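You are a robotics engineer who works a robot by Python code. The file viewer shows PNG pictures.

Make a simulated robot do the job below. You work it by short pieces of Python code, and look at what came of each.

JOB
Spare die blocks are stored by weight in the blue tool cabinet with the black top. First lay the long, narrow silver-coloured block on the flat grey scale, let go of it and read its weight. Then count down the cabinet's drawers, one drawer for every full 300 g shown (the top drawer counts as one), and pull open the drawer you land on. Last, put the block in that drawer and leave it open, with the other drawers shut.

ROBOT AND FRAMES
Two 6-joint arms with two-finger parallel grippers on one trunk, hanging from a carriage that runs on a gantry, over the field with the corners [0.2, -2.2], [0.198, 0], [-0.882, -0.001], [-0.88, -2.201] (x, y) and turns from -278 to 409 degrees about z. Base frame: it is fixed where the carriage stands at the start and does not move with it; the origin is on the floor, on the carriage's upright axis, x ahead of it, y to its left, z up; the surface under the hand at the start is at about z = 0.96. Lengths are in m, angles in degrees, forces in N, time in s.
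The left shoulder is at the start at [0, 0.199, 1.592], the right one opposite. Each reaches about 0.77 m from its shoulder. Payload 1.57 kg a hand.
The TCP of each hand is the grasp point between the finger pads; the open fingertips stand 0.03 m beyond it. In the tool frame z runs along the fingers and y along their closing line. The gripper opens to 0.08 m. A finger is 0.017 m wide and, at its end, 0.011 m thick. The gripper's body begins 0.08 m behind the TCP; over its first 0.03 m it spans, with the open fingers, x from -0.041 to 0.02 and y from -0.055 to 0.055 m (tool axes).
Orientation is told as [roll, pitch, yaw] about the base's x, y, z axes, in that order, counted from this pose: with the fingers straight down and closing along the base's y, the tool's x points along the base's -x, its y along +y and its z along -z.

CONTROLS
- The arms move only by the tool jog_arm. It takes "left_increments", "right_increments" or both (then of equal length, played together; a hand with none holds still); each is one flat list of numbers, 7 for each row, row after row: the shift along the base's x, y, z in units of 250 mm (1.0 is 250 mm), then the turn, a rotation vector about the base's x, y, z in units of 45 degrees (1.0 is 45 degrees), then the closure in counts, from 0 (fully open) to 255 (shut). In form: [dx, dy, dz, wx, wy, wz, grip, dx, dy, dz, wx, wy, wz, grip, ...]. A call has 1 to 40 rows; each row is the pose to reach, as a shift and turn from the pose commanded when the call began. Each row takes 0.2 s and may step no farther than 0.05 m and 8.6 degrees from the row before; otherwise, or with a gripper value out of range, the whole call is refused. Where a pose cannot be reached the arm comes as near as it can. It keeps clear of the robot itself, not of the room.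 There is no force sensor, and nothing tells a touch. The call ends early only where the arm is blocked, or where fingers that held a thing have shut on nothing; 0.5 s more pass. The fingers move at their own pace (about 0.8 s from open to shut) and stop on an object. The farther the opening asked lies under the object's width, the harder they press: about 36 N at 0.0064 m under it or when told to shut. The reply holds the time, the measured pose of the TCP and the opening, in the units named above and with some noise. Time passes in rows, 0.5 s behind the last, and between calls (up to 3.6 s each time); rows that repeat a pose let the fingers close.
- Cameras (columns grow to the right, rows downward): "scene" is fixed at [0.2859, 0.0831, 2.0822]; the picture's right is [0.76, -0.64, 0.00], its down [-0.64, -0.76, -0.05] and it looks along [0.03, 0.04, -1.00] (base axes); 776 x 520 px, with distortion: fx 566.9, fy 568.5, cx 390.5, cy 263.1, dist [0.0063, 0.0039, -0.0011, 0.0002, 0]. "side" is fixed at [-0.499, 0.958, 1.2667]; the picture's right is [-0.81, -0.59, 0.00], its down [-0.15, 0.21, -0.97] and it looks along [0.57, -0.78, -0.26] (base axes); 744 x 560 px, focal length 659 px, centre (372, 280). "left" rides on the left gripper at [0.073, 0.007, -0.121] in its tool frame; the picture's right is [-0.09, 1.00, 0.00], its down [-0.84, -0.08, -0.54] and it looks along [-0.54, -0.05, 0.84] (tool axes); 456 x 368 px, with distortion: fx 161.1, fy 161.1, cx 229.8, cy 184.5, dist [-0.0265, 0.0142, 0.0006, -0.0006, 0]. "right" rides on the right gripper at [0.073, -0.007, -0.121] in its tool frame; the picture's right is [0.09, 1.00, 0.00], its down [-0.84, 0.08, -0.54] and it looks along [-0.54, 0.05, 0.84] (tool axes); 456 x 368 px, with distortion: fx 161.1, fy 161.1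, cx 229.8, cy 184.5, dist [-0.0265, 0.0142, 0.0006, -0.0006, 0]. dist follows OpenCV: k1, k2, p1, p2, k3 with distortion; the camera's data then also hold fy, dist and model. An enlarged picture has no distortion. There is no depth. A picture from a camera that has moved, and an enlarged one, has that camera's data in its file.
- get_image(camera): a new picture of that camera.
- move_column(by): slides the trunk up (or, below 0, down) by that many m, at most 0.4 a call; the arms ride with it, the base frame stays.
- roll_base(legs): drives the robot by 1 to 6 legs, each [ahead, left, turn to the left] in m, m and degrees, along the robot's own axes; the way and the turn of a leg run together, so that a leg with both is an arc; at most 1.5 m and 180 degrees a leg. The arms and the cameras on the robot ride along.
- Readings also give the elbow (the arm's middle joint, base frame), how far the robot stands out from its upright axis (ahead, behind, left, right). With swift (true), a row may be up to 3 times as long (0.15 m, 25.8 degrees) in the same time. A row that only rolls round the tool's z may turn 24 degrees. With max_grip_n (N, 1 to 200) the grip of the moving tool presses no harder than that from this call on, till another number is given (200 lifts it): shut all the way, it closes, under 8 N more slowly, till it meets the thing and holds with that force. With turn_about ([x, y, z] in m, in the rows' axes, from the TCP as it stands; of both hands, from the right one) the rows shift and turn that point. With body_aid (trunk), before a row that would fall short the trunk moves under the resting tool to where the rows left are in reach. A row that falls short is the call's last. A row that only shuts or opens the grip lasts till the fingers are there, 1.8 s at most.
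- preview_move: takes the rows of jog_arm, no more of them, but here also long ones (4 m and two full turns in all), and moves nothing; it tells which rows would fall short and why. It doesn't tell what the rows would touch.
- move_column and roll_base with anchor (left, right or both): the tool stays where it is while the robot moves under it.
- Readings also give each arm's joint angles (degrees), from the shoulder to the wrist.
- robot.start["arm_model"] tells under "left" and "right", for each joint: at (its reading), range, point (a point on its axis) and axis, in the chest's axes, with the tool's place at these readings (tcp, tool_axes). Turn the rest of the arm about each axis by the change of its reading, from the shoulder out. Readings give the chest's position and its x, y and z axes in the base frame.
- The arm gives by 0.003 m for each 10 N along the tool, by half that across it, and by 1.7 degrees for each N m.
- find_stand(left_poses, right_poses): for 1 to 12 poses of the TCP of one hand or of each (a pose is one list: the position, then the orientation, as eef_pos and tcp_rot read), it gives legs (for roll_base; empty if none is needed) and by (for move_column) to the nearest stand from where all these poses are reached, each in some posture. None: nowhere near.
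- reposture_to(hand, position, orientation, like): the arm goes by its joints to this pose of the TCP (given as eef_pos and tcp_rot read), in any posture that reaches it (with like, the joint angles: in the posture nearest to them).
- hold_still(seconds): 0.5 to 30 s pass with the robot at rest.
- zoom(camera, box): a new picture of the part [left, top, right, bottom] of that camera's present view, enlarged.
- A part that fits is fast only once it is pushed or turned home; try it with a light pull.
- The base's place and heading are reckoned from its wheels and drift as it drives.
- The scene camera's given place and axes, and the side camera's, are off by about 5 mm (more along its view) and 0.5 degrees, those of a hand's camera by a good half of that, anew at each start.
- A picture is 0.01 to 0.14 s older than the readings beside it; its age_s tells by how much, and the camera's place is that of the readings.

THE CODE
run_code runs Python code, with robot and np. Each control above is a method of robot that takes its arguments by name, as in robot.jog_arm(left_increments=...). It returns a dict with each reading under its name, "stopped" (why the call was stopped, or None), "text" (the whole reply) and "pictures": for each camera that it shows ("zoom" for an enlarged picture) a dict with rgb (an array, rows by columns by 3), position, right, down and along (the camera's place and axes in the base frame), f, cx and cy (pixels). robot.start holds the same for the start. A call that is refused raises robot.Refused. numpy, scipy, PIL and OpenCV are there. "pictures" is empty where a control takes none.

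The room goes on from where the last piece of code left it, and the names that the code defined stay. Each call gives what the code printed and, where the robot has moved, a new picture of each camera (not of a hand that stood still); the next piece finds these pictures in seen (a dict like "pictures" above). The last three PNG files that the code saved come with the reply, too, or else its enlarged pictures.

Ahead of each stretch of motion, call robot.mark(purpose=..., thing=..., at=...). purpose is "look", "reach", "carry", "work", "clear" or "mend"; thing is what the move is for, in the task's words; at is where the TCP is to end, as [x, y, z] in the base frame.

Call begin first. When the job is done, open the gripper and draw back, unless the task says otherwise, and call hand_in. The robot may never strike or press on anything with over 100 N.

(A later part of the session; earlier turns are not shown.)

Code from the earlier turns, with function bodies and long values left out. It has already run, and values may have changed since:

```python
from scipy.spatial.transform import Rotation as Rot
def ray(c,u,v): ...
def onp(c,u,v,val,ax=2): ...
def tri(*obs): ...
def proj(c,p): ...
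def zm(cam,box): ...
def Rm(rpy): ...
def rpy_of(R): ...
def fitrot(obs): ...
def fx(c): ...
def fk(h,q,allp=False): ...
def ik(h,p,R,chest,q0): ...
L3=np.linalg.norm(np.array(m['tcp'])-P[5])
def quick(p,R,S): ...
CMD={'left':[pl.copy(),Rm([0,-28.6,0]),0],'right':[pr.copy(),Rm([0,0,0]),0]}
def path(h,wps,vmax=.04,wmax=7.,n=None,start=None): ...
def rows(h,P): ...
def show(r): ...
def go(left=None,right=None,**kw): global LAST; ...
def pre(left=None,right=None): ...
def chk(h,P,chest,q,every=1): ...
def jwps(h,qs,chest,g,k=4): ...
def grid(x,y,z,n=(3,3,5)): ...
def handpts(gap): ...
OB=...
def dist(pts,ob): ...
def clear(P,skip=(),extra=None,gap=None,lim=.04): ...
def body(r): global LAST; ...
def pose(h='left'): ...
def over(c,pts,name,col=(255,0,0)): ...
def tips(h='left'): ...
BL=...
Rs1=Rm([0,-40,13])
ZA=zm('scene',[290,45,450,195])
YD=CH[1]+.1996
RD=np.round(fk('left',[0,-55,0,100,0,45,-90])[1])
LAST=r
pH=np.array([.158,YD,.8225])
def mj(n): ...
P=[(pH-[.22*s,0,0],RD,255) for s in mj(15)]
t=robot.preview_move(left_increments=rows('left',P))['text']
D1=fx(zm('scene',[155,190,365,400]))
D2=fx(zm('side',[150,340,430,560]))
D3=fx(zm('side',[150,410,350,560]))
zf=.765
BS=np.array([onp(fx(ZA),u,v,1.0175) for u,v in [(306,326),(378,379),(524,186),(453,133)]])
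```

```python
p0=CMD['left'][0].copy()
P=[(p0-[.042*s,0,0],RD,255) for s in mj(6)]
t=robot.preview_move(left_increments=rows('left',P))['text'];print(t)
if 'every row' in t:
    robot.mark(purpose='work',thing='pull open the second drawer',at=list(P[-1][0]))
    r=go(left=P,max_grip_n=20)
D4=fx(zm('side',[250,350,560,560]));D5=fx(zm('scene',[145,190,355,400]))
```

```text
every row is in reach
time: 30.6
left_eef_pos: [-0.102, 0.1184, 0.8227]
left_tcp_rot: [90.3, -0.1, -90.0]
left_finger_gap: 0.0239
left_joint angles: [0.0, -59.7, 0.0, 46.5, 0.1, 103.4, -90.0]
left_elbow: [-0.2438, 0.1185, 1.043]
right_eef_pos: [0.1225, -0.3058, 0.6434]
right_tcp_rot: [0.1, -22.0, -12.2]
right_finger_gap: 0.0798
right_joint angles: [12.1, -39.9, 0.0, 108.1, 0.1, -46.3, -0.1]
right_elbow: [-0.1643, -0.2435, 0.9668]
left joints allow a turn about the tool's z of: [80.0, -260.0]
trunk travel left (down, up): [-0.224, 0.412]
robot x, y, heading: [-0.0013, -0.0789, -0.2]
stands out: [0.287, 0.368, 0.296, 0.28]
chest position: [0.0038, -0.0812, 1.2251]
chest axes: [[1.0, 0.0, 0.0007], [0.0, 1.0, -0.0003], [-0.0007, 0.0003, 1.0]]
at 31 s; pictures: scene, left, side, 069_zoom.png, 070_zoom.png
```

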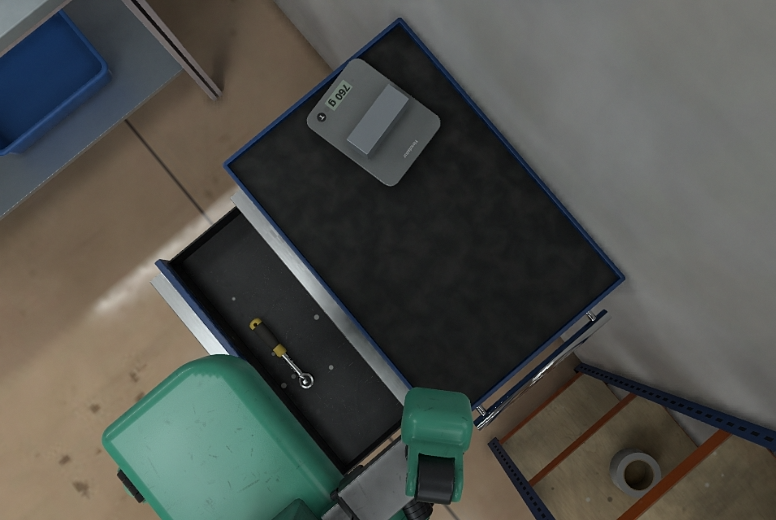

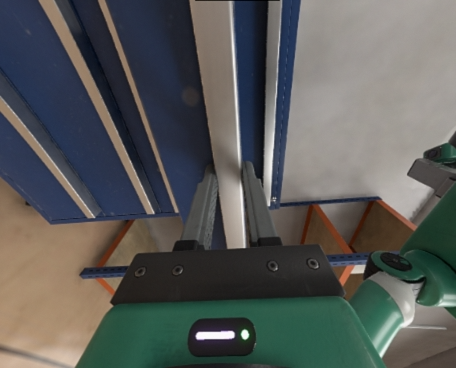

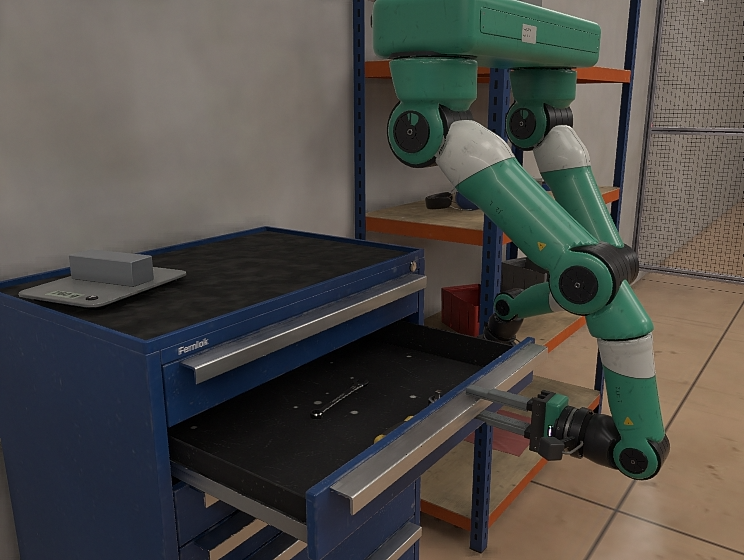

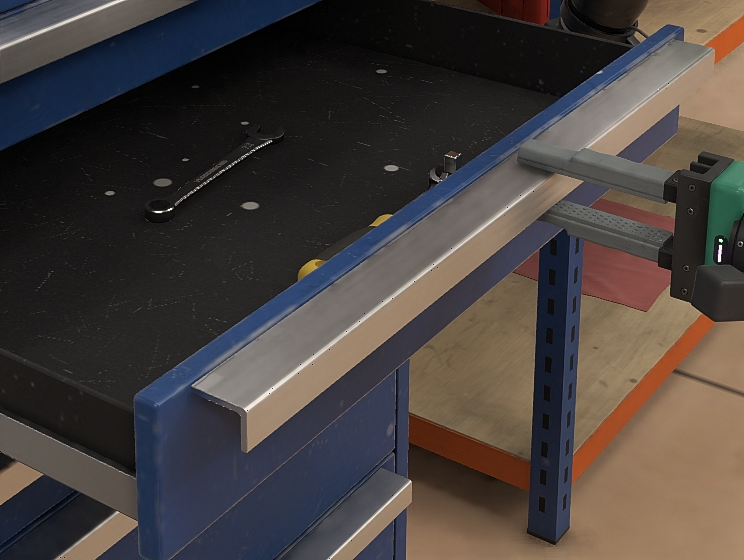

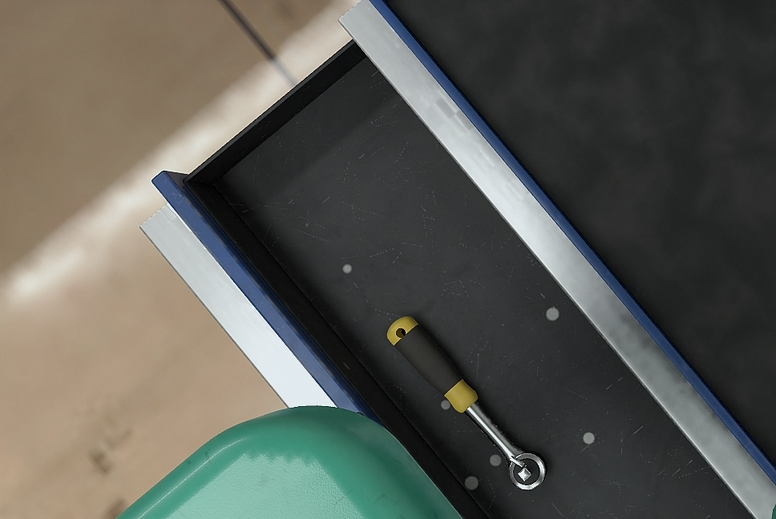

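```python
print('spots',tri((D5,552,314),(D4,249,205)),tri((D5,589,438),(D4,391,168)),'rail',tri((D5,139,227),(D4,244,409)))
print('floor corner',onp(D5,210,183,.758),'ratchet',onp(D5,398,319,.77),onp(D5,545,480,.77),'wrench',onp(D4,160,208,.764),onp(D4,268,131,.764))
np.set_printoptions(precision=3)
OB['rail2']=((.1785-.261,.152,.8224),(.0168,.29,.012),0)
OB['dfront']=((-.054,.15,.793),(.012,.317,.046),0);OB['dleft']=((.075,.453,.787),(.125,.006,.034),0);OB['dfloor']=((.075,.15,.753),(.125,.3,.005),0)
OB['ratchet']=((.008,.137,.773),(.02,.107,.016),0);OB['wrench']=((.162,.13,.764),(.025,.09,.006),0)
def blockpts(G,Rg,c,yaw): return (grid((-.067,.067),(-.025,.025),(-.02,.02),(9,3,3))@Rot.from_euler('z',yaw,degrees=True).as_matrix().T+c-G)@Rg
G2=np.array([.474,.346,1.0122])
def carry2(start,zend=.793):
    E=np.array([.06,.338,zend])
    return path('left',[((.468,.345,1.035),Rm([0,-46,15]),255),((.38,.352,1.052),Rm([0,-50,30]),255),((.22,.36,1.052),Rm([0,-50,55]),255),((.09,.352,1.035),Rm([0,-48,80]),255),((.06,.342,.94),Rm([0,-42,90]),255),(E+[0,0,.016],Rm([0,-40,90]),255)],vmax=.036,start=start)
for cz in (1.49,):
    C=[.0033,-.0806,cz]
    qg,e,m_=ik('left',G2,Rs1,np.array(C),[30,20,0,70,15,-45,-25]);print(qg,e,m_)
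    print(ik('left',np.array([.42,.333,1.07]),Rm([0,-55,13]),np.array(C),qg))
    P2=carry2((G2,Rs1,255));chk('left',P2,C,qg);clear(P2,skip=('block',),extra=BL,gap=.05)
p0=CMD['left'][0].copy()
Ry=lambda a:Rot.from_euler('y',a,degrees=True).as_matrix()
PB=[(p0,RD,60)];PB+=path('left',[((-.143,YD,.8235),Ry(6)@RD,0)],start=PB[0],vmax=.02)
chk('left',PB,LAST['chest position'],LAST['left_joint angles']);clear(PB);print(robot.preview_move(left_increments=rows('left',PB))['text'])
```

```text
spots (array([0.1218, 0.1512, 0.7588]), [0.0015, 0.0015]) (array([0.0742, 0.0402, 0.7581]), [0.0014, 0.0014]) rail (array([-0.0987,  0.4419,  0.8359]), [0.0015, 0.0015])
floor corner [-0.0469  0.4525  0.758 ] ratchet [0.0097 0.2384 0.77  ] [0.0193 0.0364 0.77  ] wrench [0.1637 0.2006 0.764 ] [0.1812 0.0521 0.764 ]
[ 30.522  22.909   0.     65.618  14.468 -50.764 -22.869] 7.333980835017184e-11 4.236362430192244
(array([ 36.034,   4.278,   0.   ,  95.884,  24.679, -50.143, -30.117]), np.float64(7.644765838696367e-13), np.float64(4.8570862667241315))
0 [0.474 0.346 1.019] [ -0. -42.  13.] [ 31.  22.   0.  68.  15. -50. -23.] 0.0 4.5
1 [0.467 0.345 1.036] [  0. -46.  15.] [ 31.  17.   0.  77.  15. -49. -21.] 0.0 5.6
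2 [0.435 0.347 1.047] [  0. -49.  21.] [ 31.  10.   0.  88.  10. -50. -13.] 0.0 5.2
3 [0.401 0.35  1.051] [  0. -50.  27.] [ 32.   4.   0.  96.   6. -50.  -7.] 0.0 4.7
4 [0.367 0.353 1.052] [  0. -50.  32.] [ 33.  -2.   0. 103.   1. -51.  -1.] 0.0 4.5
5 [0.332 0.355 1.052] [  0. -50.  37.] [ 34.  -7.   0. 108.  -3. -51.   4.] 0.0 4.4
6 [0.298 0.357 1.052] [  0. -50.  42.] [ 36. -12.   0. 112.  -7. -50.   9.] 0.0 4.5
7 [0.263 0.359 1.052] [  0. -50.  48.] [ 38. -17.   0. 116. -10. -50.  13.] 0.0 4.8
8 [0.229 0.36  1.052] [  0. -50.  53.] [ 40. -21.   0. 119. -14. -50.  18.] 0.0 5.0
9 [0.194 0.36  1.051] [ -0. -50.  60.] [ 42. -25.   0. 122. -17. -50.  23.] 0.0 5.3
10 [0.16  0.358 1.049] [ -0. -49.  66.] [ 44. -29.   0. 124. -21. -49.  28.] 0.0 5.7
11 [0.126 0.356 1.045] [ -0. -49.  72.] [ 47. -32.   0. 125. -24. -49.  34.] 0.0 6.2
12 [0.095 0.353 1.037] [ -0. -48.  79.] [ 50. -35.   0. 124. -28. -49.  40.] 0.0 6.0
13 [0.075 0.349 1.014] [  0. -46.  84.] [ 50. -34.   0. 120. -33. -50.  48.] 0.0 5.3
14 [0.065 0.345 0.981] [  0. -44.  88.] [ 51. -33.   0. 113. -35. -48.  53.] 0.0 7.2
15 [0.06  0.342 0.947] [ -0. -42.  90.] [ 52. -30.   0. 104. -36. -44.  58.] 0.0 10.8
16 [0.06  0.341 0.912] [  0. -41.  90.] [ 52. -27.   0.  94. -40. -39.  63.] 0.0 16.1
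17 [0.06  0.339 0.878] [  0. -41.  90.] [ 52. -24.   0.  82. -46. -33.  71.] 0.0 21.6
18 [0.06  0.338 0.843] [  0. -40.  90.] [ 53. -19.   0.  68. -57. -28.  84.] 0.0 27.2
19 [0.06  0.338 0.817] [  0. -40.  90.] [ 53. -13.   0.  55. -72. -24. 101.] 0.0 30.8
20 [0.06  0.338 0.809] [  0. -40.  90.] [ 53. -11.   0.  50. -79. -23. 108.] 0.0 31.6
0 {'cab': 0.022, 'scale': 0.005}; 1 {'cab': 0.035, 'scale': 0.018}; 2 {'scale': 0.028}; 3 {'scale': 0.036}; 4 {}; 5 {}; 6 {}; 7 {'rimF': 0.037}; 8 {'rimF': 0.036}; 9 {'rimF': 0.036}; 10 {}; 11 {}; 12 {}; 13 {}; 14 {}; 15 {}; 16 {}; 17 {'dleft': 0.039}; 18 {'dleft': 0.034}; 19 {'dleft': 0.034, 'dfloor': 0.024, 'ratchet': 0.036}; 20 {'dleft': 0.034, 'dfloor': 0.016, 'ratchet': 0.036}; 
0 [-0.104  0.119  0.823] [ 90.   0. -90.] [ -0. -60.   0.  46.   0. 104. -90.] 0.0 6.5
1 [-0.109  0.119  0.823] [ 89.   0. -90.] [ -0. -60.   0.  45.   0. 104. -90.] 0.0 6.1
2 [-0.124  0.119  0.823] [ 87.   0. -90.] [ -0. -61.   0.  43.   0. 105. -90.] 0.0 5.2
3 [-0.138  0.119  0.823] [ 85.   0. -90.] [ -0. -62.   0.  40.   0. 106. -90.] 0.0 4.5
4 [-0.143  0.119  0.824] [ 84.   0. -90.] [ -0. -62.   0.  39.   0. 106. -90.] 0.0 4.3
0 {'rail2': 0.018, 'dfront': 0.008, 'dfloor': 0.033}; 1 {'rail2': 0.02, 'dfront': 0.013, 'dfloor': 0.037}; 2 {'rail2': 0.022, 'dfront': 0.03}; 3 {'rail2': 0.026}; 4 {'rail2': 0.028}; 
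every row is in reach
at 31 s; pictures: scene, side
```

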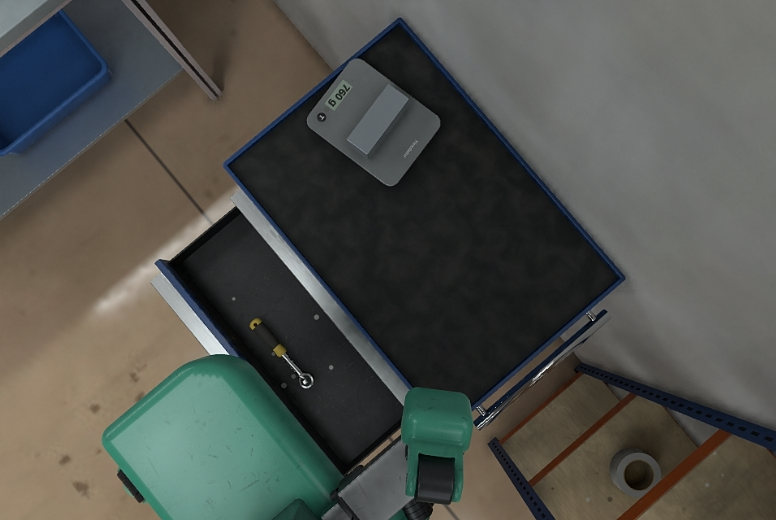

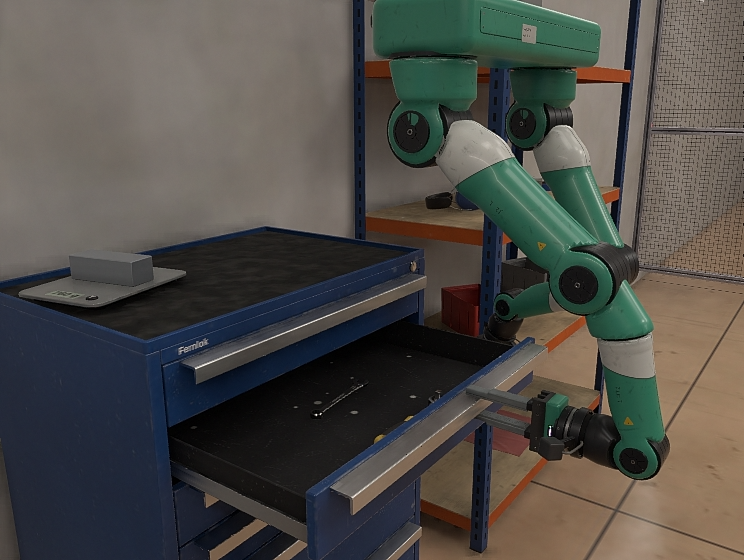

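```python
robot.mark(purpose='clear',thing='handle of the second drawer',at=[-.143,YD,.8235])
r=go(left=PB,max_grip_n=200)
p,R=pose();tipx=max((p+R@(0,b,.03))[0] for b in(-.05,-.04));print('lower tip x',tipx)
if not r['stopped'] and tipx<-.11 and r['left_finger_gap']>.07:
    robot.mark(purpose='reach',thing='silver-coloured block on the scale',at=list(G2))
    body(robot.move_column(by=float(1.49-r['chest position'][2])))
```

```text
time: 32.6
left_eef_pos: [-0.1415, 0.1183, 0.8251]
left_tcp_rot: [84.1, -0.3, -90.0]
left_finger_gap: 0.0779
left_joint angles: [0.0, -62.3, 0.0, 40.9, 0.1, 105.5, -89.8]
left_elbow: [-0.2519, 0.12, 1.0523]
right_eef_pos: [0.1219, -0.3058, 0.6434]
right_tcp_rot: [0.1, -21.9, -12.2]
right_finger_gap: 0.0798
right_joint angles: [12.1, -39.9, 0.0, 108.1, 0.1, -46.3, -0.1]
right_elbow: [-0.1643, -0.2435, 0.9668]
left joints allow a turn about the tool's z of: [80.0, -260.0]
trunk travel left (down, up): [-0.224, 0.412]
robot x, y, heading: [-0.0013, -0.0789, -0.2]
stands out: [0.286, 0.409, 0.297, 0.28]
chest position: [0.0029, -0.0807, 1.2244]
chest axes: [[1.0, 0.0, 0.0], [0.0, 1.0, 0.0], [0.0, 0.0, 1.0]]
lower tip x -0.11577061695797464
time: 36.6
left_eef_pos: [-0.1439, 0.1197, 1.0902]
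left_tcp_rot: [84.1, -0.3, -90.0]
left_finger_gap: 0.0779
left_joint angles: [0.0, -62.4, 0.0, 40.9, 0.1, 105.6, -89.8]
left_elbow: [-0.2515, 0.1182, 1.32]
right_eef_pos: [0.1205, -0.3048, 0.9085]
right_tcp_rot: [0.1, -21.9, -12.2]
right_finger_gap: 0.0798
right_joint angles: [12.2, -40.0, 0.0, 108.2, 0.2, -46.4, -0.2]
right_elbow: [-0.1616, -0.2429, 1.237]
trunk travel left (down, up): [-0.49, 0.146]
robot x, y, heading: [-0.0013, -0.0789, -0.2]
stands out: [0.286, 0.41, 0.297, 0.28]
chest position: [0.003, -0.0798, 1.4893]
chest axes: [[1.0, 0.0, 0.0], [0.0, 1.0, 0.0], [0.0, 0.0, 1.0]]
[-0.143  0.12   1.088] [ 84.   0. -90.]
at 37 s; pictures: scene, right, left, side
```

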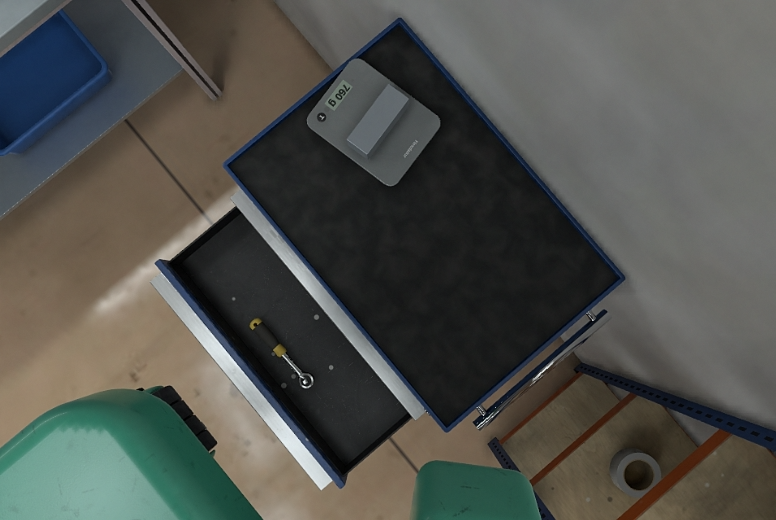

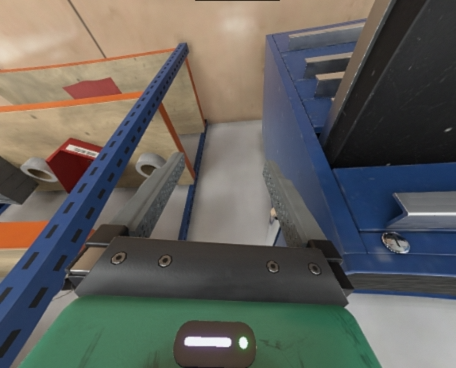

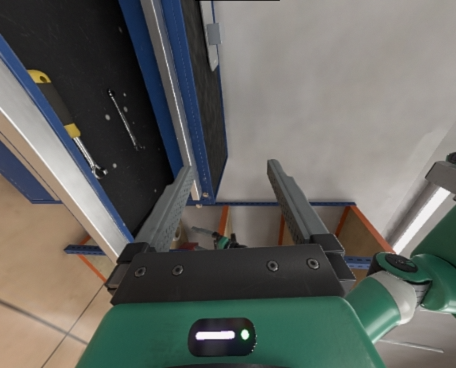

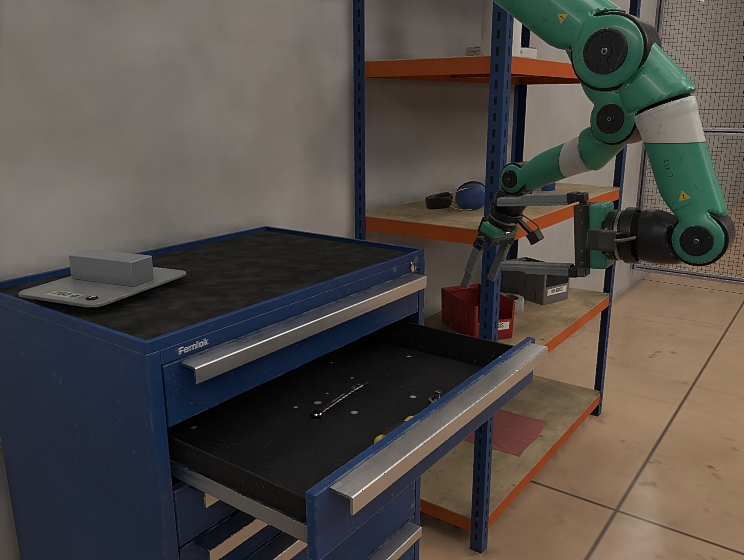

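```python
CH=np.array([.0032,-.0804,1.4893]);qn=np.array(LAST['left_joint angles'])
CMD['left'][0]=np.array([-.143,.1192,1.0885])
pP=np.array([.432,.3363,1.06]);RP=Rm([0,-52,13])
qP,e,m_=ik('left',pP,RP,CH,[35,5,0,95,24,-50,-30]);print(qP,e,m_)
PS=path('left',jwps('left',[qn,[2,-60,0,87,1,57,-70],[16,-36,0,115,9,-6,-45],qP],CH,0,k=5),vmax=.045,wmax=7.5)
q=qn
for p,R,g in PS:
    q,e,m_=ik('left',p,R,CH,q);w=p-L3*R[:,2]-CH-[0,.1996,0];print(p,q.round(0),round(e,3),round(m_,1),w)
clear(PS,lim=.06);print(robot.preview_move(left_increments=rows('left',PS))['text'])
```

```text
[ 34.681   7.75    0.     91.503  21.868 -51.406 -27.812] 2.5658061690257774e-13 3.5937236156857253
[-0.132  0.119  1.086] [  0. -62.   0.  44.   0. 103. -89.] 0.0 3.8 [-0.359 -0.    -0.383]
[-0.1   0.12  1.08] [  0. -62.   0.  52.   0.  97. -86.] 0.0 3.7 [-0.328 -0.001 -0.396]
[-0.057  0.12   1.073] [  0. -62.   0.  62.   0.  87. -82.] 0.0 4.0 [-0.285 -0.002 -0.407]
[-0.013  0.121  1.068] [  1. -61.   0.  72.   0.  77. -78.] 0.0 4.6 [-0.241 -0.004 -0.412]
[0.03  0.123 1.064] [  1. -61.   0.  81.   1.  66. -74.] 0.0 5.3 [-0.197 -0.005 -0.41 ]
[0.073 0.126 1.059] [  2. -59.   0.  90.   1.  52. -68.] 0.0 6.6 [-0.153 -0.007 -0.402]
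[0.116 0.133 1.059] [  4. -57.   0.  97.   2.  41. -63.] 0.0 9.3 [-0.108 -0.008 -0.395]
[0.159 0.143 1.063] [  6. -53.   0. 103.   3.  30. -59.] 0.0 12.9 [-0.064 -0.007 -0.386]
[0.199 0.156 1.071] [  9. -49.   0. 108.   5.  19. -55.] 0.0 17.2 [-0.021 -0.003 -0.373]
[0.238 0.172 1.08 ] [ 12. -44.   0. 113.   4.   8. -48.] 0.0 22.2 [ 0.021  0.005 -0.358]
[0.27  0.188 1.081] [ 15. -38.   0. 114.   7.  -2. -46.] 0.0 27.7 [ 0.057  0.015 -0.347]
[0.297 0.205 1.078] [ 18. -33.   0. 115.  10. -12. -43.] 0.0 32.1 [ 0.089  0.029 -0.338]
[0.325 0.224 1.071] [ 21. -26.   0. 113.  12. -21. -39.] 0.0 33.8 [ 0.122  0.046 -0.332]
[0.353 0.246 1.065] [ 24. -18.   0. 110.  14. -29. -36.] 0.0 25.8 [ 0.157  0.07  -0.324]
[0.382 0.273 1.06 ] [ 28. -10.   0. 105.  17. -37. -33.] 0.0 17.7 [ 0.192  0.1   -0.315]
[0.409 0.303 1.059] [ 31.  -1.   0.  99.  19. -45. -30.] 0.0 10.2 [ 0.226  0.136 -0.304]
[0.427 0.328 1.059] [ 34.   5.   0.  94.  21. -50. -28.] 0.0 5.1 [ 0.249  0.167 -0.294]
[0.432 0.336 1.06 ] [ 35.   8.   0.  92.  22. -51. -28.] 0.0 3.6 [ 0.256  0.177 -0.291]
0 {}; 1 {}; 2 {}; 3 {}; 4 {}; 5 {}; 6 {}; 7 {'cab': 0.053, 'rimF': 0.042}; 8 {'rimF': 0.053}; 9 {}; 10 {}; 11 {}; 12 {'rimF': 0.051}; 13 {'rimF': 0.052}; 14 {'block': 0.038, 'scale': 0.052}; 15 {'block': 0.022, 'scale': 0.053}; 16 {'block': 0.02, 'scale': 0.056}; 17 {'block': 0.023, 'scale': 0.058}; 
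every row is in reach
at 37 s; pictures: scene, side
```

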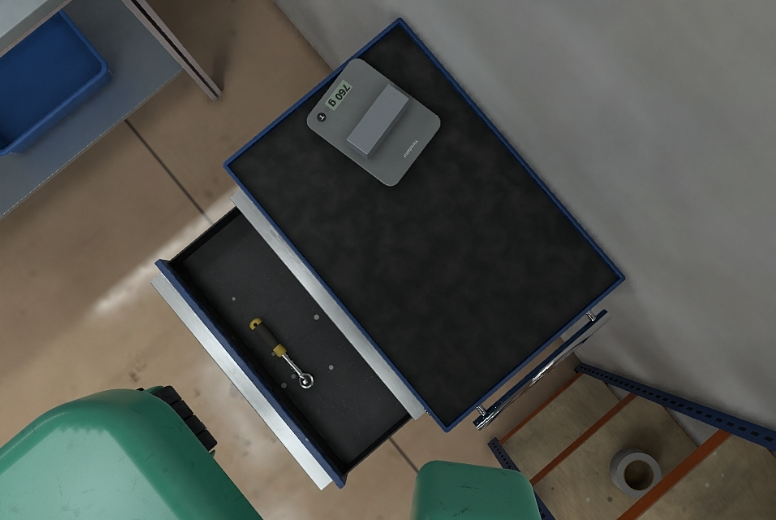

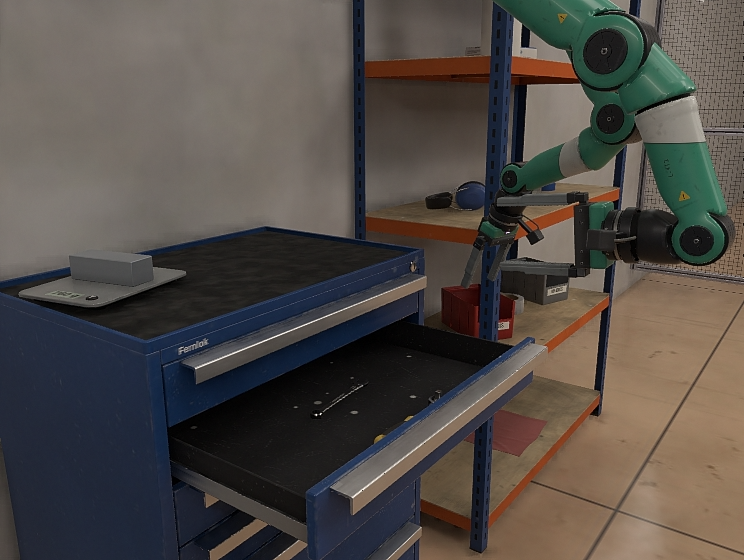

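```python
best=None
for zP in (1.064,1.068):
 for xP in (.42,.426,.432,.438):
  for q6m in (-8,-4,0):
   for n in (18,19):
    pP=np.array([xP,.346-(.474-xP)*np.tan(np.radians(13)),zP]);RP=Rm([0,-54,13])
    qP,e,m_=ik('left',pP,RP,CH,[35,5,0,95,24,-50,-30])
    P=path('left',jwps('left',[qn,[2,-60,0,87,1,58,-70],[16,-36,0,116,9,q6m,-45],qP],CH,0,k=5),vmax=.045,wmax=7.5,n=n)
    W=np.array([p-L3*R[:,2]-CH-[0,.1996,0] for p,R,g in P]);W=np.vstack([W,(W[1:]+W[:-1])/2])
    q=qn;Q=[]
    for p,R,g in P: q,e,_m=ik('left',p,R,CH,q);Q.append(q[5])
    Q=np.array(Q);Q=np.r_[Q,(Q[1:]+Q[:-1])/2]
    s=min(np.hypot(W[:,0],W[:,1]).min()/.01,np.abs(Q).min()/2.4)
    if best is None or s>best[0]: best=(s,zP,xP,q6m,n,P)
print(best[:5]);PS=best[5]
q=qn
for p,R,g in PS:
    q,e,m_=ik('left',p,R,CH,q);w=p-L3*R[:,2]-CH-[0,.1996,0];print(p,q.round(0),round(e,3),round(m_,1),w)
clear(PS,lim=.06);print(robot.preview_move(left_increments=rows('left',PS))['text'])
```

```text
(np.float64(0.6383946505424695), 1.068, 0.42, 0, 18)
[-0.132  0.119  1.086] [  0. -62.   0.  44.   0. 103. -89.] 0.0 3.8 [-0.359 -0.    -0.383]
[-0.098  0.12   1.079] [  0. -62.   0.  52.   0.  96. -86.] 0.0 3.7 [-0.326 -0.001 -0.396]
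[-0.054  0.12   1.072] [  0. -62.   0.  63.   0.  87. -82.] 0.0 4.0 [-0.282 -0.002 -0.407]
[-0.009  0.121  1.068] [  1. -61.   0.  73.   0.  76. -78.] 0.0 4.6 [-0.237 -0.004 -0.412]
[0.036 0.123 1.066] [  2. -61.   0.  82.   1.  64. -73.] 0.0 5.5 [-0.191 -0.005 -0.409]
[0.081 0.127 1.065] [  3. -59.   0.  91.   1.  52. -67.] 0.0 7.0 [-0.145 -0.007 -0.401]
[0.125 0.135 1.071] [  4. -56.   0.  98.   2.  42. -63.] 0.0 9.8 [-0.1   -0.008 -0.393]
[0.168 0.145 1.082] [  7. -53.   0. 104.   3.  32. -59.] 0.0 13.4 [-0.057 -0.007 -0.383]
[0.208 0.16  1.096] [  9. -48.   0. 109.   5.  23. -54.] 0.0 17.7 [-0.015 -0.002 -0.37 ]
[0.247 0.177 1.11 ] [ 12. -43.   0. 114.   6.  13. -50.] 0.0 22.8 [ 0.027  0.006 -0.353]
[0.281 0.196 1.112] [ 15. -37.   0. 116.   6.   2. -44.] 0.0 28.7 [ 0.064  0.018 -0.341]
[0.309 0.215 1.105] [ 18. -31.   0. 116.  10.  -8. -42.] 0.0 31.2 [ 0.096  0.032 -0.332]
[0.335 0.235 1.096] [ 22. -25.   0. 114.  13. -17. -39.] 0.0 32.8 [ 0.127  0.051 -0.325]
[0.36  0.258 1.088] [ 25. -18.   0. 111.  15. -27. -36.] 0.0 28.5 [ 0.159  0.075 -0.317]
[0.384 0.282 1.08 ] [ 29. -10.   0. 107.  18. -35. -33.] 0.0 19.7 [ 0.189  0.104 -0.309]
[0.404 0.308 1.073] [ 32.  -3.   0. 102.  21. -44. -31.] 0.0 11.3 [ 0.216  0.137 -0.299]
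[0.417 0.327 1.069] [ 35.   3.   0.  97.  23. -49. -30.] 0.0 5.5 [ 0.234  0.164 -0.292]
[0.42  0.334 1.068] [ 36.   5.   0.  96.  24. -51. -29.] 0.0 3.7 [ 0.239  0.173 -0.289]
0 {}; 1 {}; 2 {}; 3 {}; 4 {}; 5 {}; 6 {}; 7 {}; 8 {}; 9 {}; 10 {}; 11 {}; 12 {}; 13 {}; 14 {'block': 0.054}; 15 {'block': 0.038}; 16 {'block': 0.031}; 17 {'block': 0.03}; 
every row is in reach
at 37 s; pictures: scene, side
```

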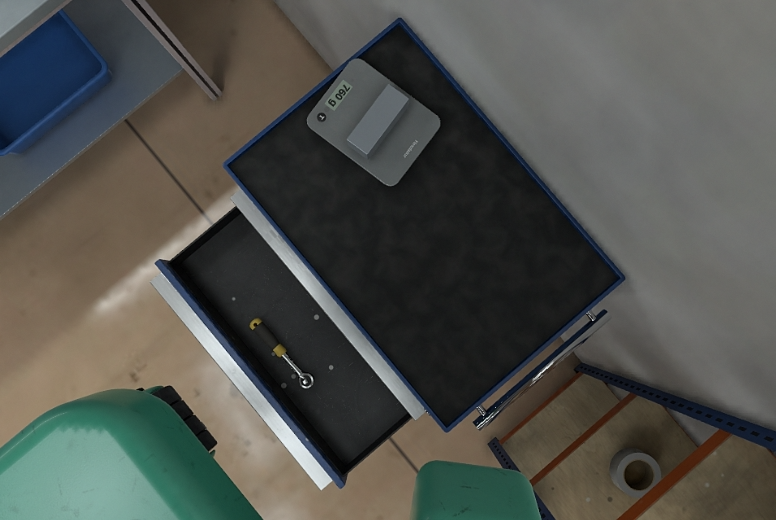

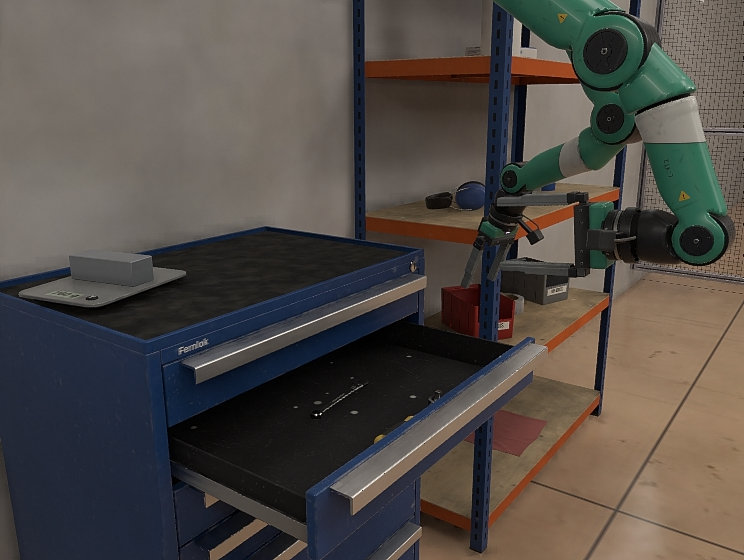

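```python
robot.mark(purpose='reach',thing='silver-coloured block on the scale',at=list(G2))
r=go(left=PS);print(CMD['left'][0],rpy_of(CMD['left'][1]))
over(fx(zm('scene',[290,45,450,195])),tips()+list(BS),'a.png')
over(fx(zm('side',[10,210,200,330])),tips()+list(BS),'b.png')
```

```text
time: 41.3
left_eef_pos: [0.4191, 0.3325, 1.069]
left_tcp_rot: [0.0, -53.9, 13.0]
left_finger_gap: 0.0779
left_joint angles: [35.8, 4.8, 0.0, 96.0, 23.5, -51.5, -29.0]
left_elbow: [0.0503, 0.1515, 1.1885]
right_eef_pos: [0.1205, -0.3048, 0.909]
right_tcp_rot: [0.1, -21.9, -12.2]
right_finger_gap: 0.0798
right_joint angles: [12.2, -40.0, 0.0, 108.4, 0.2, -46.5, -0.2]
right_elbow: [-0.1616, -0.2429, 1.237]
left joints allow a turn about the tool's z of: [140.0, -200.0]
trunk travel left (down, up): [-0.49, 0.146]
robot x, y, heading: [-0.0013, -0.0789, -0.2]
stands out: [0.456, 0.231, 0.469, 0.28]
chest position: [0.003, -0.0798, 1.4894]
chest axes: [[1.0, 0.0, 0.0], [0.0, 1.0, 0.0], [0.0, 0.0, 1.0]]
[0.42  0.334 1.068] [  0. -54.  13.]
at 41 s; pictures: scene, left, side, a.png, b.png
```

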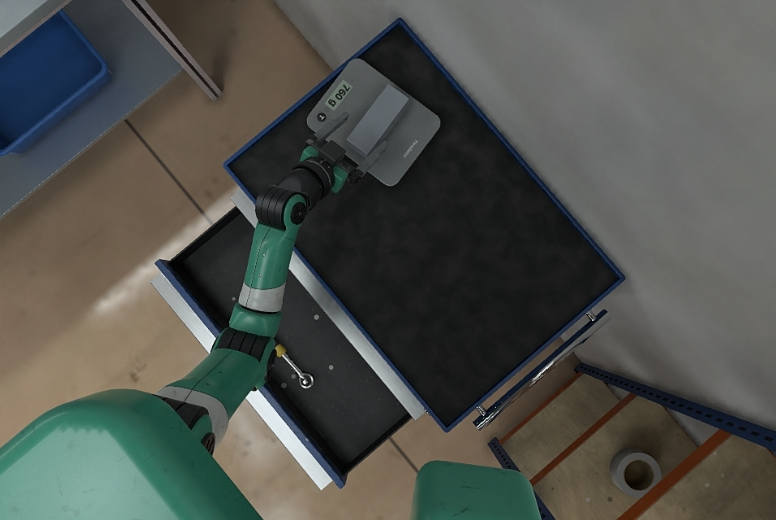

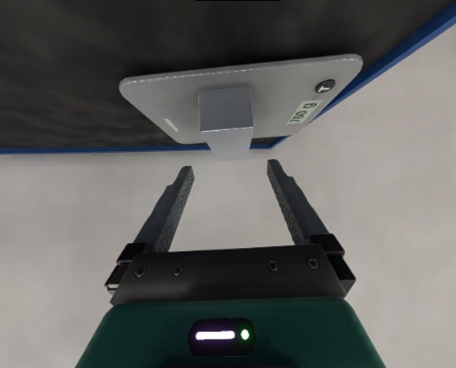

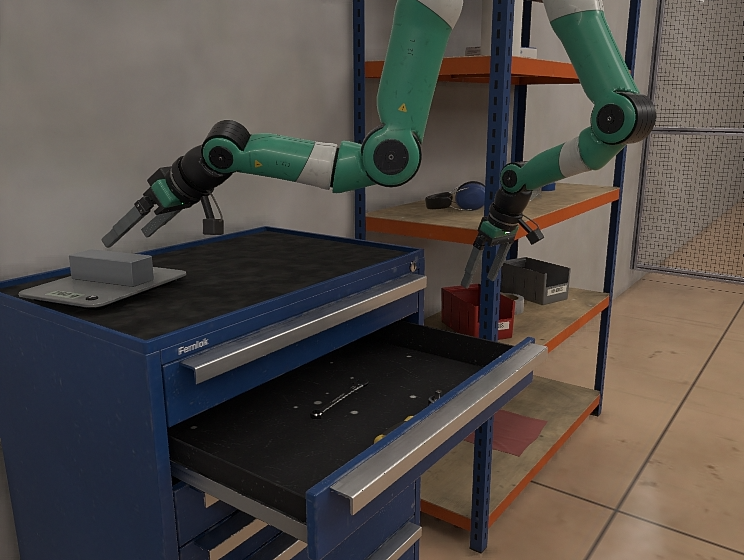

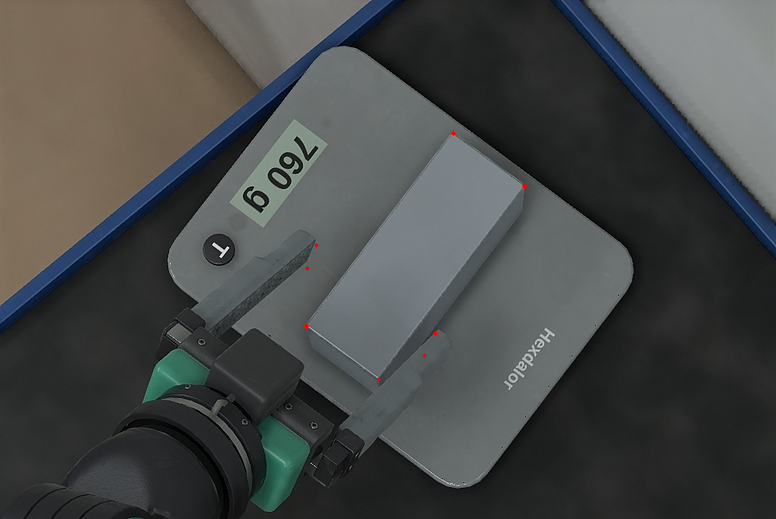

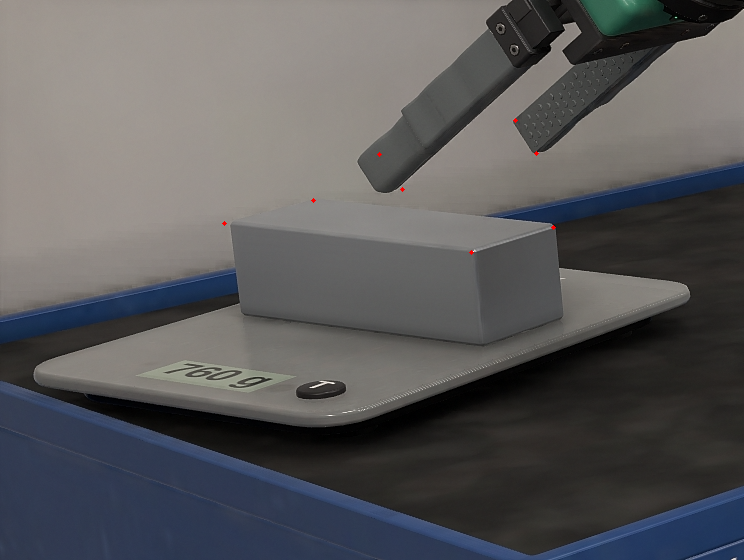

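```python
G2=np.array([.474,.347,1.0118])
P=path('left',[((.456,.343,1.038),Rm([0,-47,13]),0),(G2,Rs1,0)],vmax=.024,wmax=4.5)+[(G2,Rs1,255)]
t=robot.preview_move(left_increments=rows('left',P))['text'];print(t)
if 'every row' in t:
    robot.mark(purpose='reach',thing='silver-coloured block on the scale',at=list(G2))
    r=go(left=P,max_grip_n=200)
    _=zm('side',[10,210,200,330])
    E=np.array([.06,.338,.7935]);RE=Rm([0,-40,90])
    P2=carry2(None,.7935);P2=P2[:-1]+[(E+[0,0,dz],RE,255) for dz in (.012,.006,.003)]
    clear(P2,skip=('block',),extra=BL,gap=.05);print(robot.preview_move(left_increments=rows('left',P2+[(E-[0,0,.004],RE,255)]))['text'])
```

```text
every row is in reach
time: 43.9
left_eef_pos: [0.4735, 0.346, 1.0125]
left_tcp_rot: [0.2, -40.0, 12.8]
left_finger_gap: 0.0502
left_joint angles: [30.5, 23.0, 0.0, 65.9, 14.2, -51.1, -22.7]
left_elbow: [0.1312, 0.1967, 1.2206]
right_eef_pos: [0.1205, -0.3047, 0.909]
right_tcp_rot: [0.1, -21.9, -12.2]
right_finger_gap: 0.0798
right_joint angles: [12.2, -40.0, 0.0, 108.4, 0.2, -46.5, -0.2]
right_elbow: [-0.1647, -0.2441, 1.2352]
left joints allow a turn about the tool's z of: [150.0, -190.0]
trunk travel left (down, up): [-0.49, 0.146]
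robot x, y, heading: [-0.0013, -0.0789, -0.2]
stands out: [0.503, 0.231, 0.468, 0.28]
chest position: [0.003, -0.0798, 1.4894]
chest axes: [[1.0, 0.0, 0.0], [0.0, 1.0, 0.0], [0.0, 0.0, 1.0]]
0 {'cab': 0.022, 'scale': 0.005}; 1 {'cab': 0.035, 'scale': 0.018}; 2 {'scale': 0.028}; 3 {'scale': 0.036}; 4 {}; 5 {}; 6 {}; 7 {'rimF': 0.037}; 8 {'rimF': 0.036}; 9 {'rimF': 0.036}; 10 {}; 11 {}; 12 {}; 13 {}; 14 {}; 15 {}; 16 {}; 17 {'dleft': 0.04}; 18 {'dleft': 0.034}; 19 {'dleft': 0.034, 'dfloor': 0.025, 'ratchet': 0.036}; 20 {'dleft': 0.034, 'dfloor': 0.012, 'ratchet': 0.036}; 21 {'dleft': 0.034, 'dfloor': 0.006, 'ratchet': 0.031}; 22 {'dleft': 0.034, 'dfloor': 0.003, 'ratchet': 0.028}; 
every row is in reach
at 44 s; pictures: scene, left, side, 087_zoom.png
```

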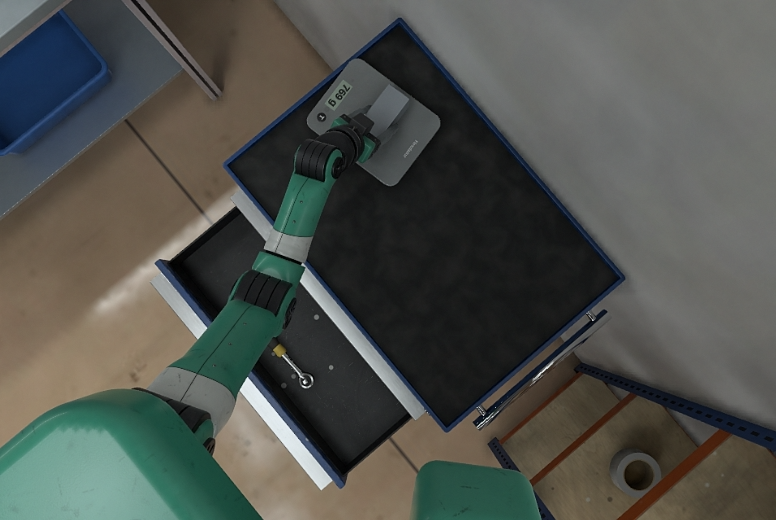

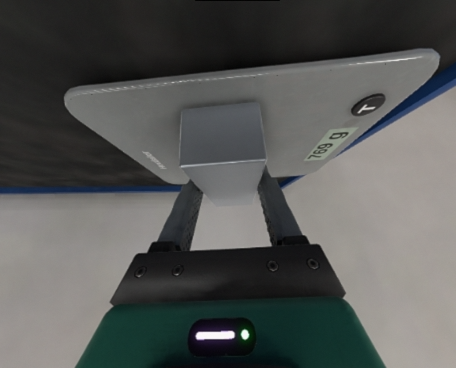

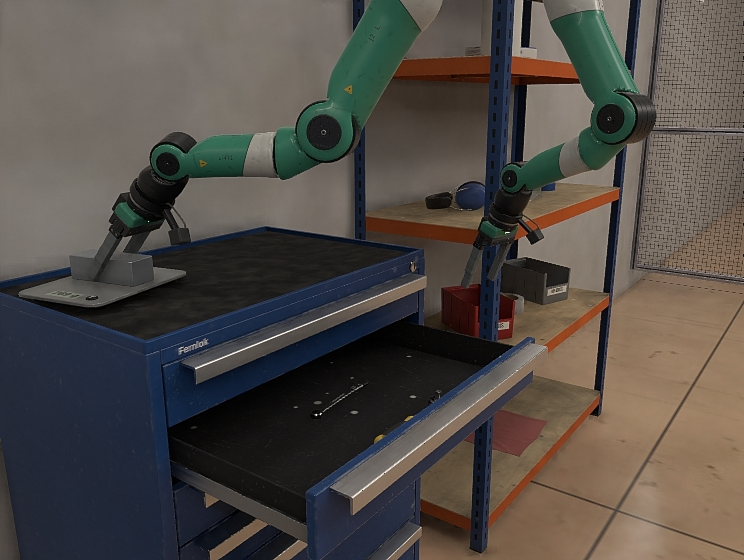

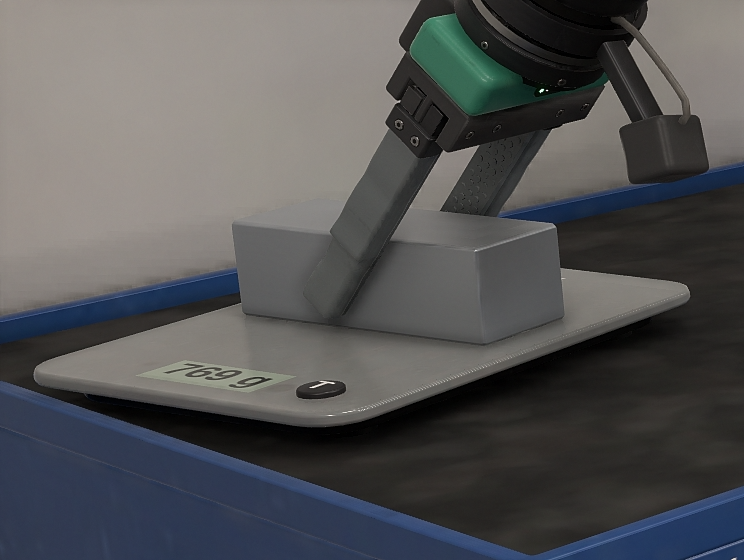

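```python
P2=carry2(None,.7935);P2=P2[:-1]+[(E+[0,0,dz],RE,255) for dz in (.012,.005,.0015,0)]
robot.mark(purpose='carry',thing='silver-coloured block into the second drawer',at=list(E))
r=go(left=P2)
p,R=pose()
corn=(grid((-.067,.067),(-.025,.025),(-.02,.02),(2,2,2))@Rot.from_euler('z',13,degrees=True).as_matrix().T+[.4825,.348,.9975]-[.4735,.346,1.0125])@Rs1
over(fx(zm('side',[200,370,380,505])),list(corn@R.T+p),'a.png')
over(zm('left',[110,30,350,220]),[],'b.png')
```

```text
time: 49.8
left_eef_pos: [0.0609, 0.3379, 0.7947]
left_tcp_rot: [-0.2, -40.0, 90.2]
left_finger_gap: 0.0502
left_joint angles: [52.8, -6.8, 0.0, 38.9, -94.1, -22.9, 124.8]
left_elbow: [0.0028, 0.1165, 1.1836]
right_eef_pos: [0.1212, -0.3055, 0.909]
right_tcp_rot: [0.1, -21.9, -12.2]
right_finger_gap: 0.0798
right_joint angles: [12.2, -40.0, 0.0, 108.4, 0.2, -46.5, -0.2]
right_elbow: [-0.1647, -0.2441, 1.2352]
left joints allow a turn about the tool's z of: [300.0, -40.0]
trunk travel left (down, up): [-0.49, 0.146]
robot x, y, heading: [-0.0013, -0.0789, -0.2]
stands out: [0.286, 0.231, 0.444, 0.28]
chest position: [0.003, -0.08, 1.4894]
chest axes: [[1.0, 0.0, 0.0], [0.0, 1.0, -0.0003], [0.0, 0.0003, 1.0]]
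at 50 s; pictures: scene, left, side, a.png, b.png
```

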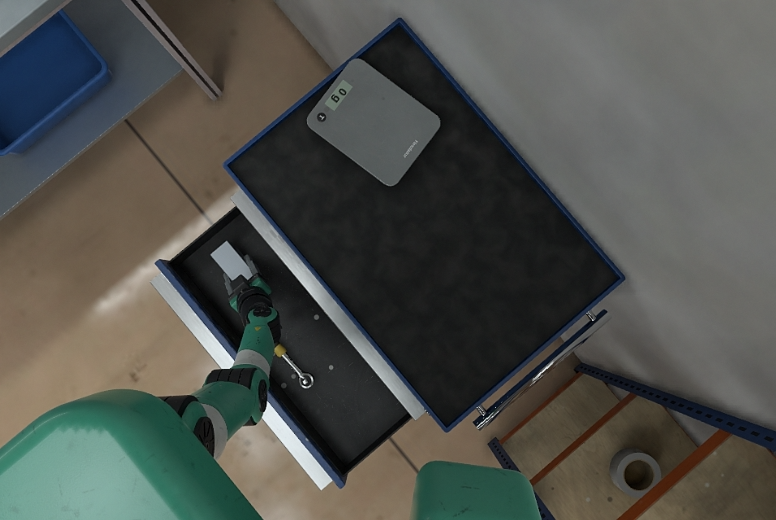

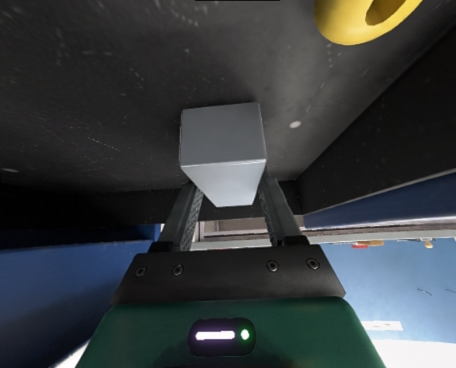

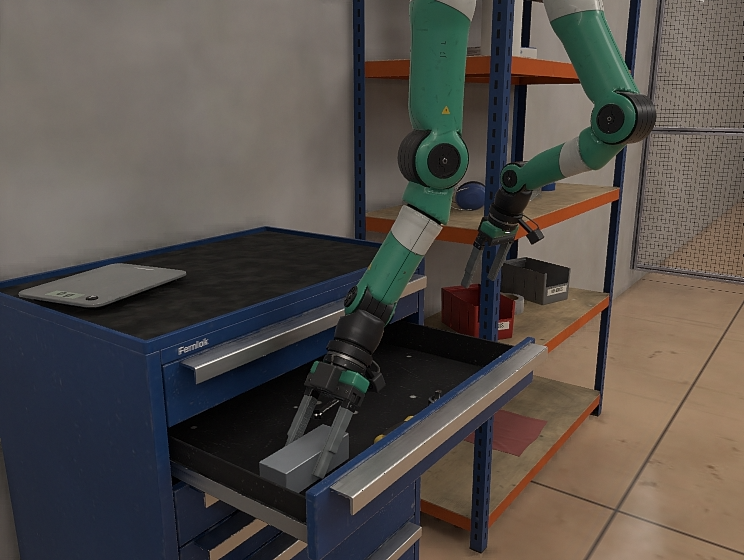

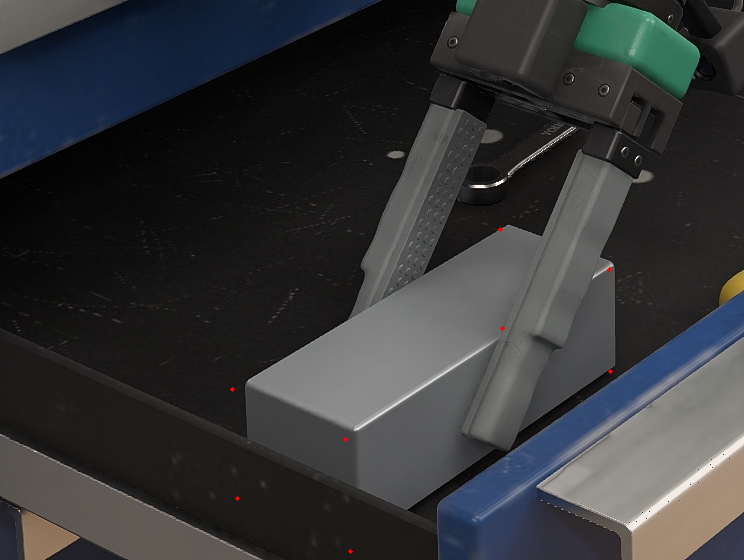

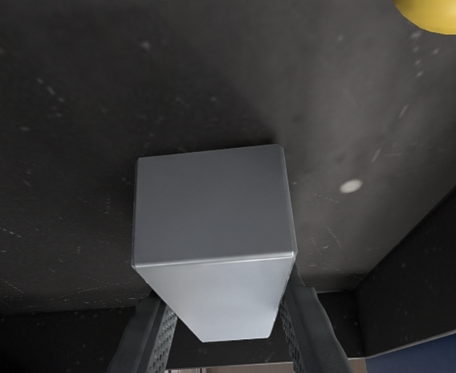

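```python
np.set_printoptions(precision=4)
HZ=zm('left',[110,30,350,220]);SZ=fx(zm('scene',[190,225,290,315]))
print('spot',tri((D5,347,269),(HZ,350.5,186)))
print('block near corners (hand cam, on y=0.281):',[onp(HZ,u,v,.281,1) for u,v in [(138,157),(282,144),(132,267),(296,254)]])
print(corn@R.T+p)
```

```text
spot (array([0.0042, 0.3063, 0.7649]), [0.0024, 0.0024])
block near corners (hand cam, on y=0.281): [array([0.0825, 0.281 , 0.765 ]), array([0.0361, 0.281 , 0.7656]), array([0.083 , 0.281 , 0.8037]), array([0.0364, 0.281 , 0.8038])]
[[0.0861 0.2802 0.7598]
 [0.086  0.2802 0.7998]
 [0.0361 0.2801 0.7596]
 [0.036  0.2801 0.7996]
 [0.086  0.4142 0.7598]
 [0.0859 0.4142 0.7998]
 [0.036  0.4141 0.7596]
 [0.0359 0.4141 0.7996]]
at 50 s; pictures: 094_zoom.png, 095_zoom.png
```

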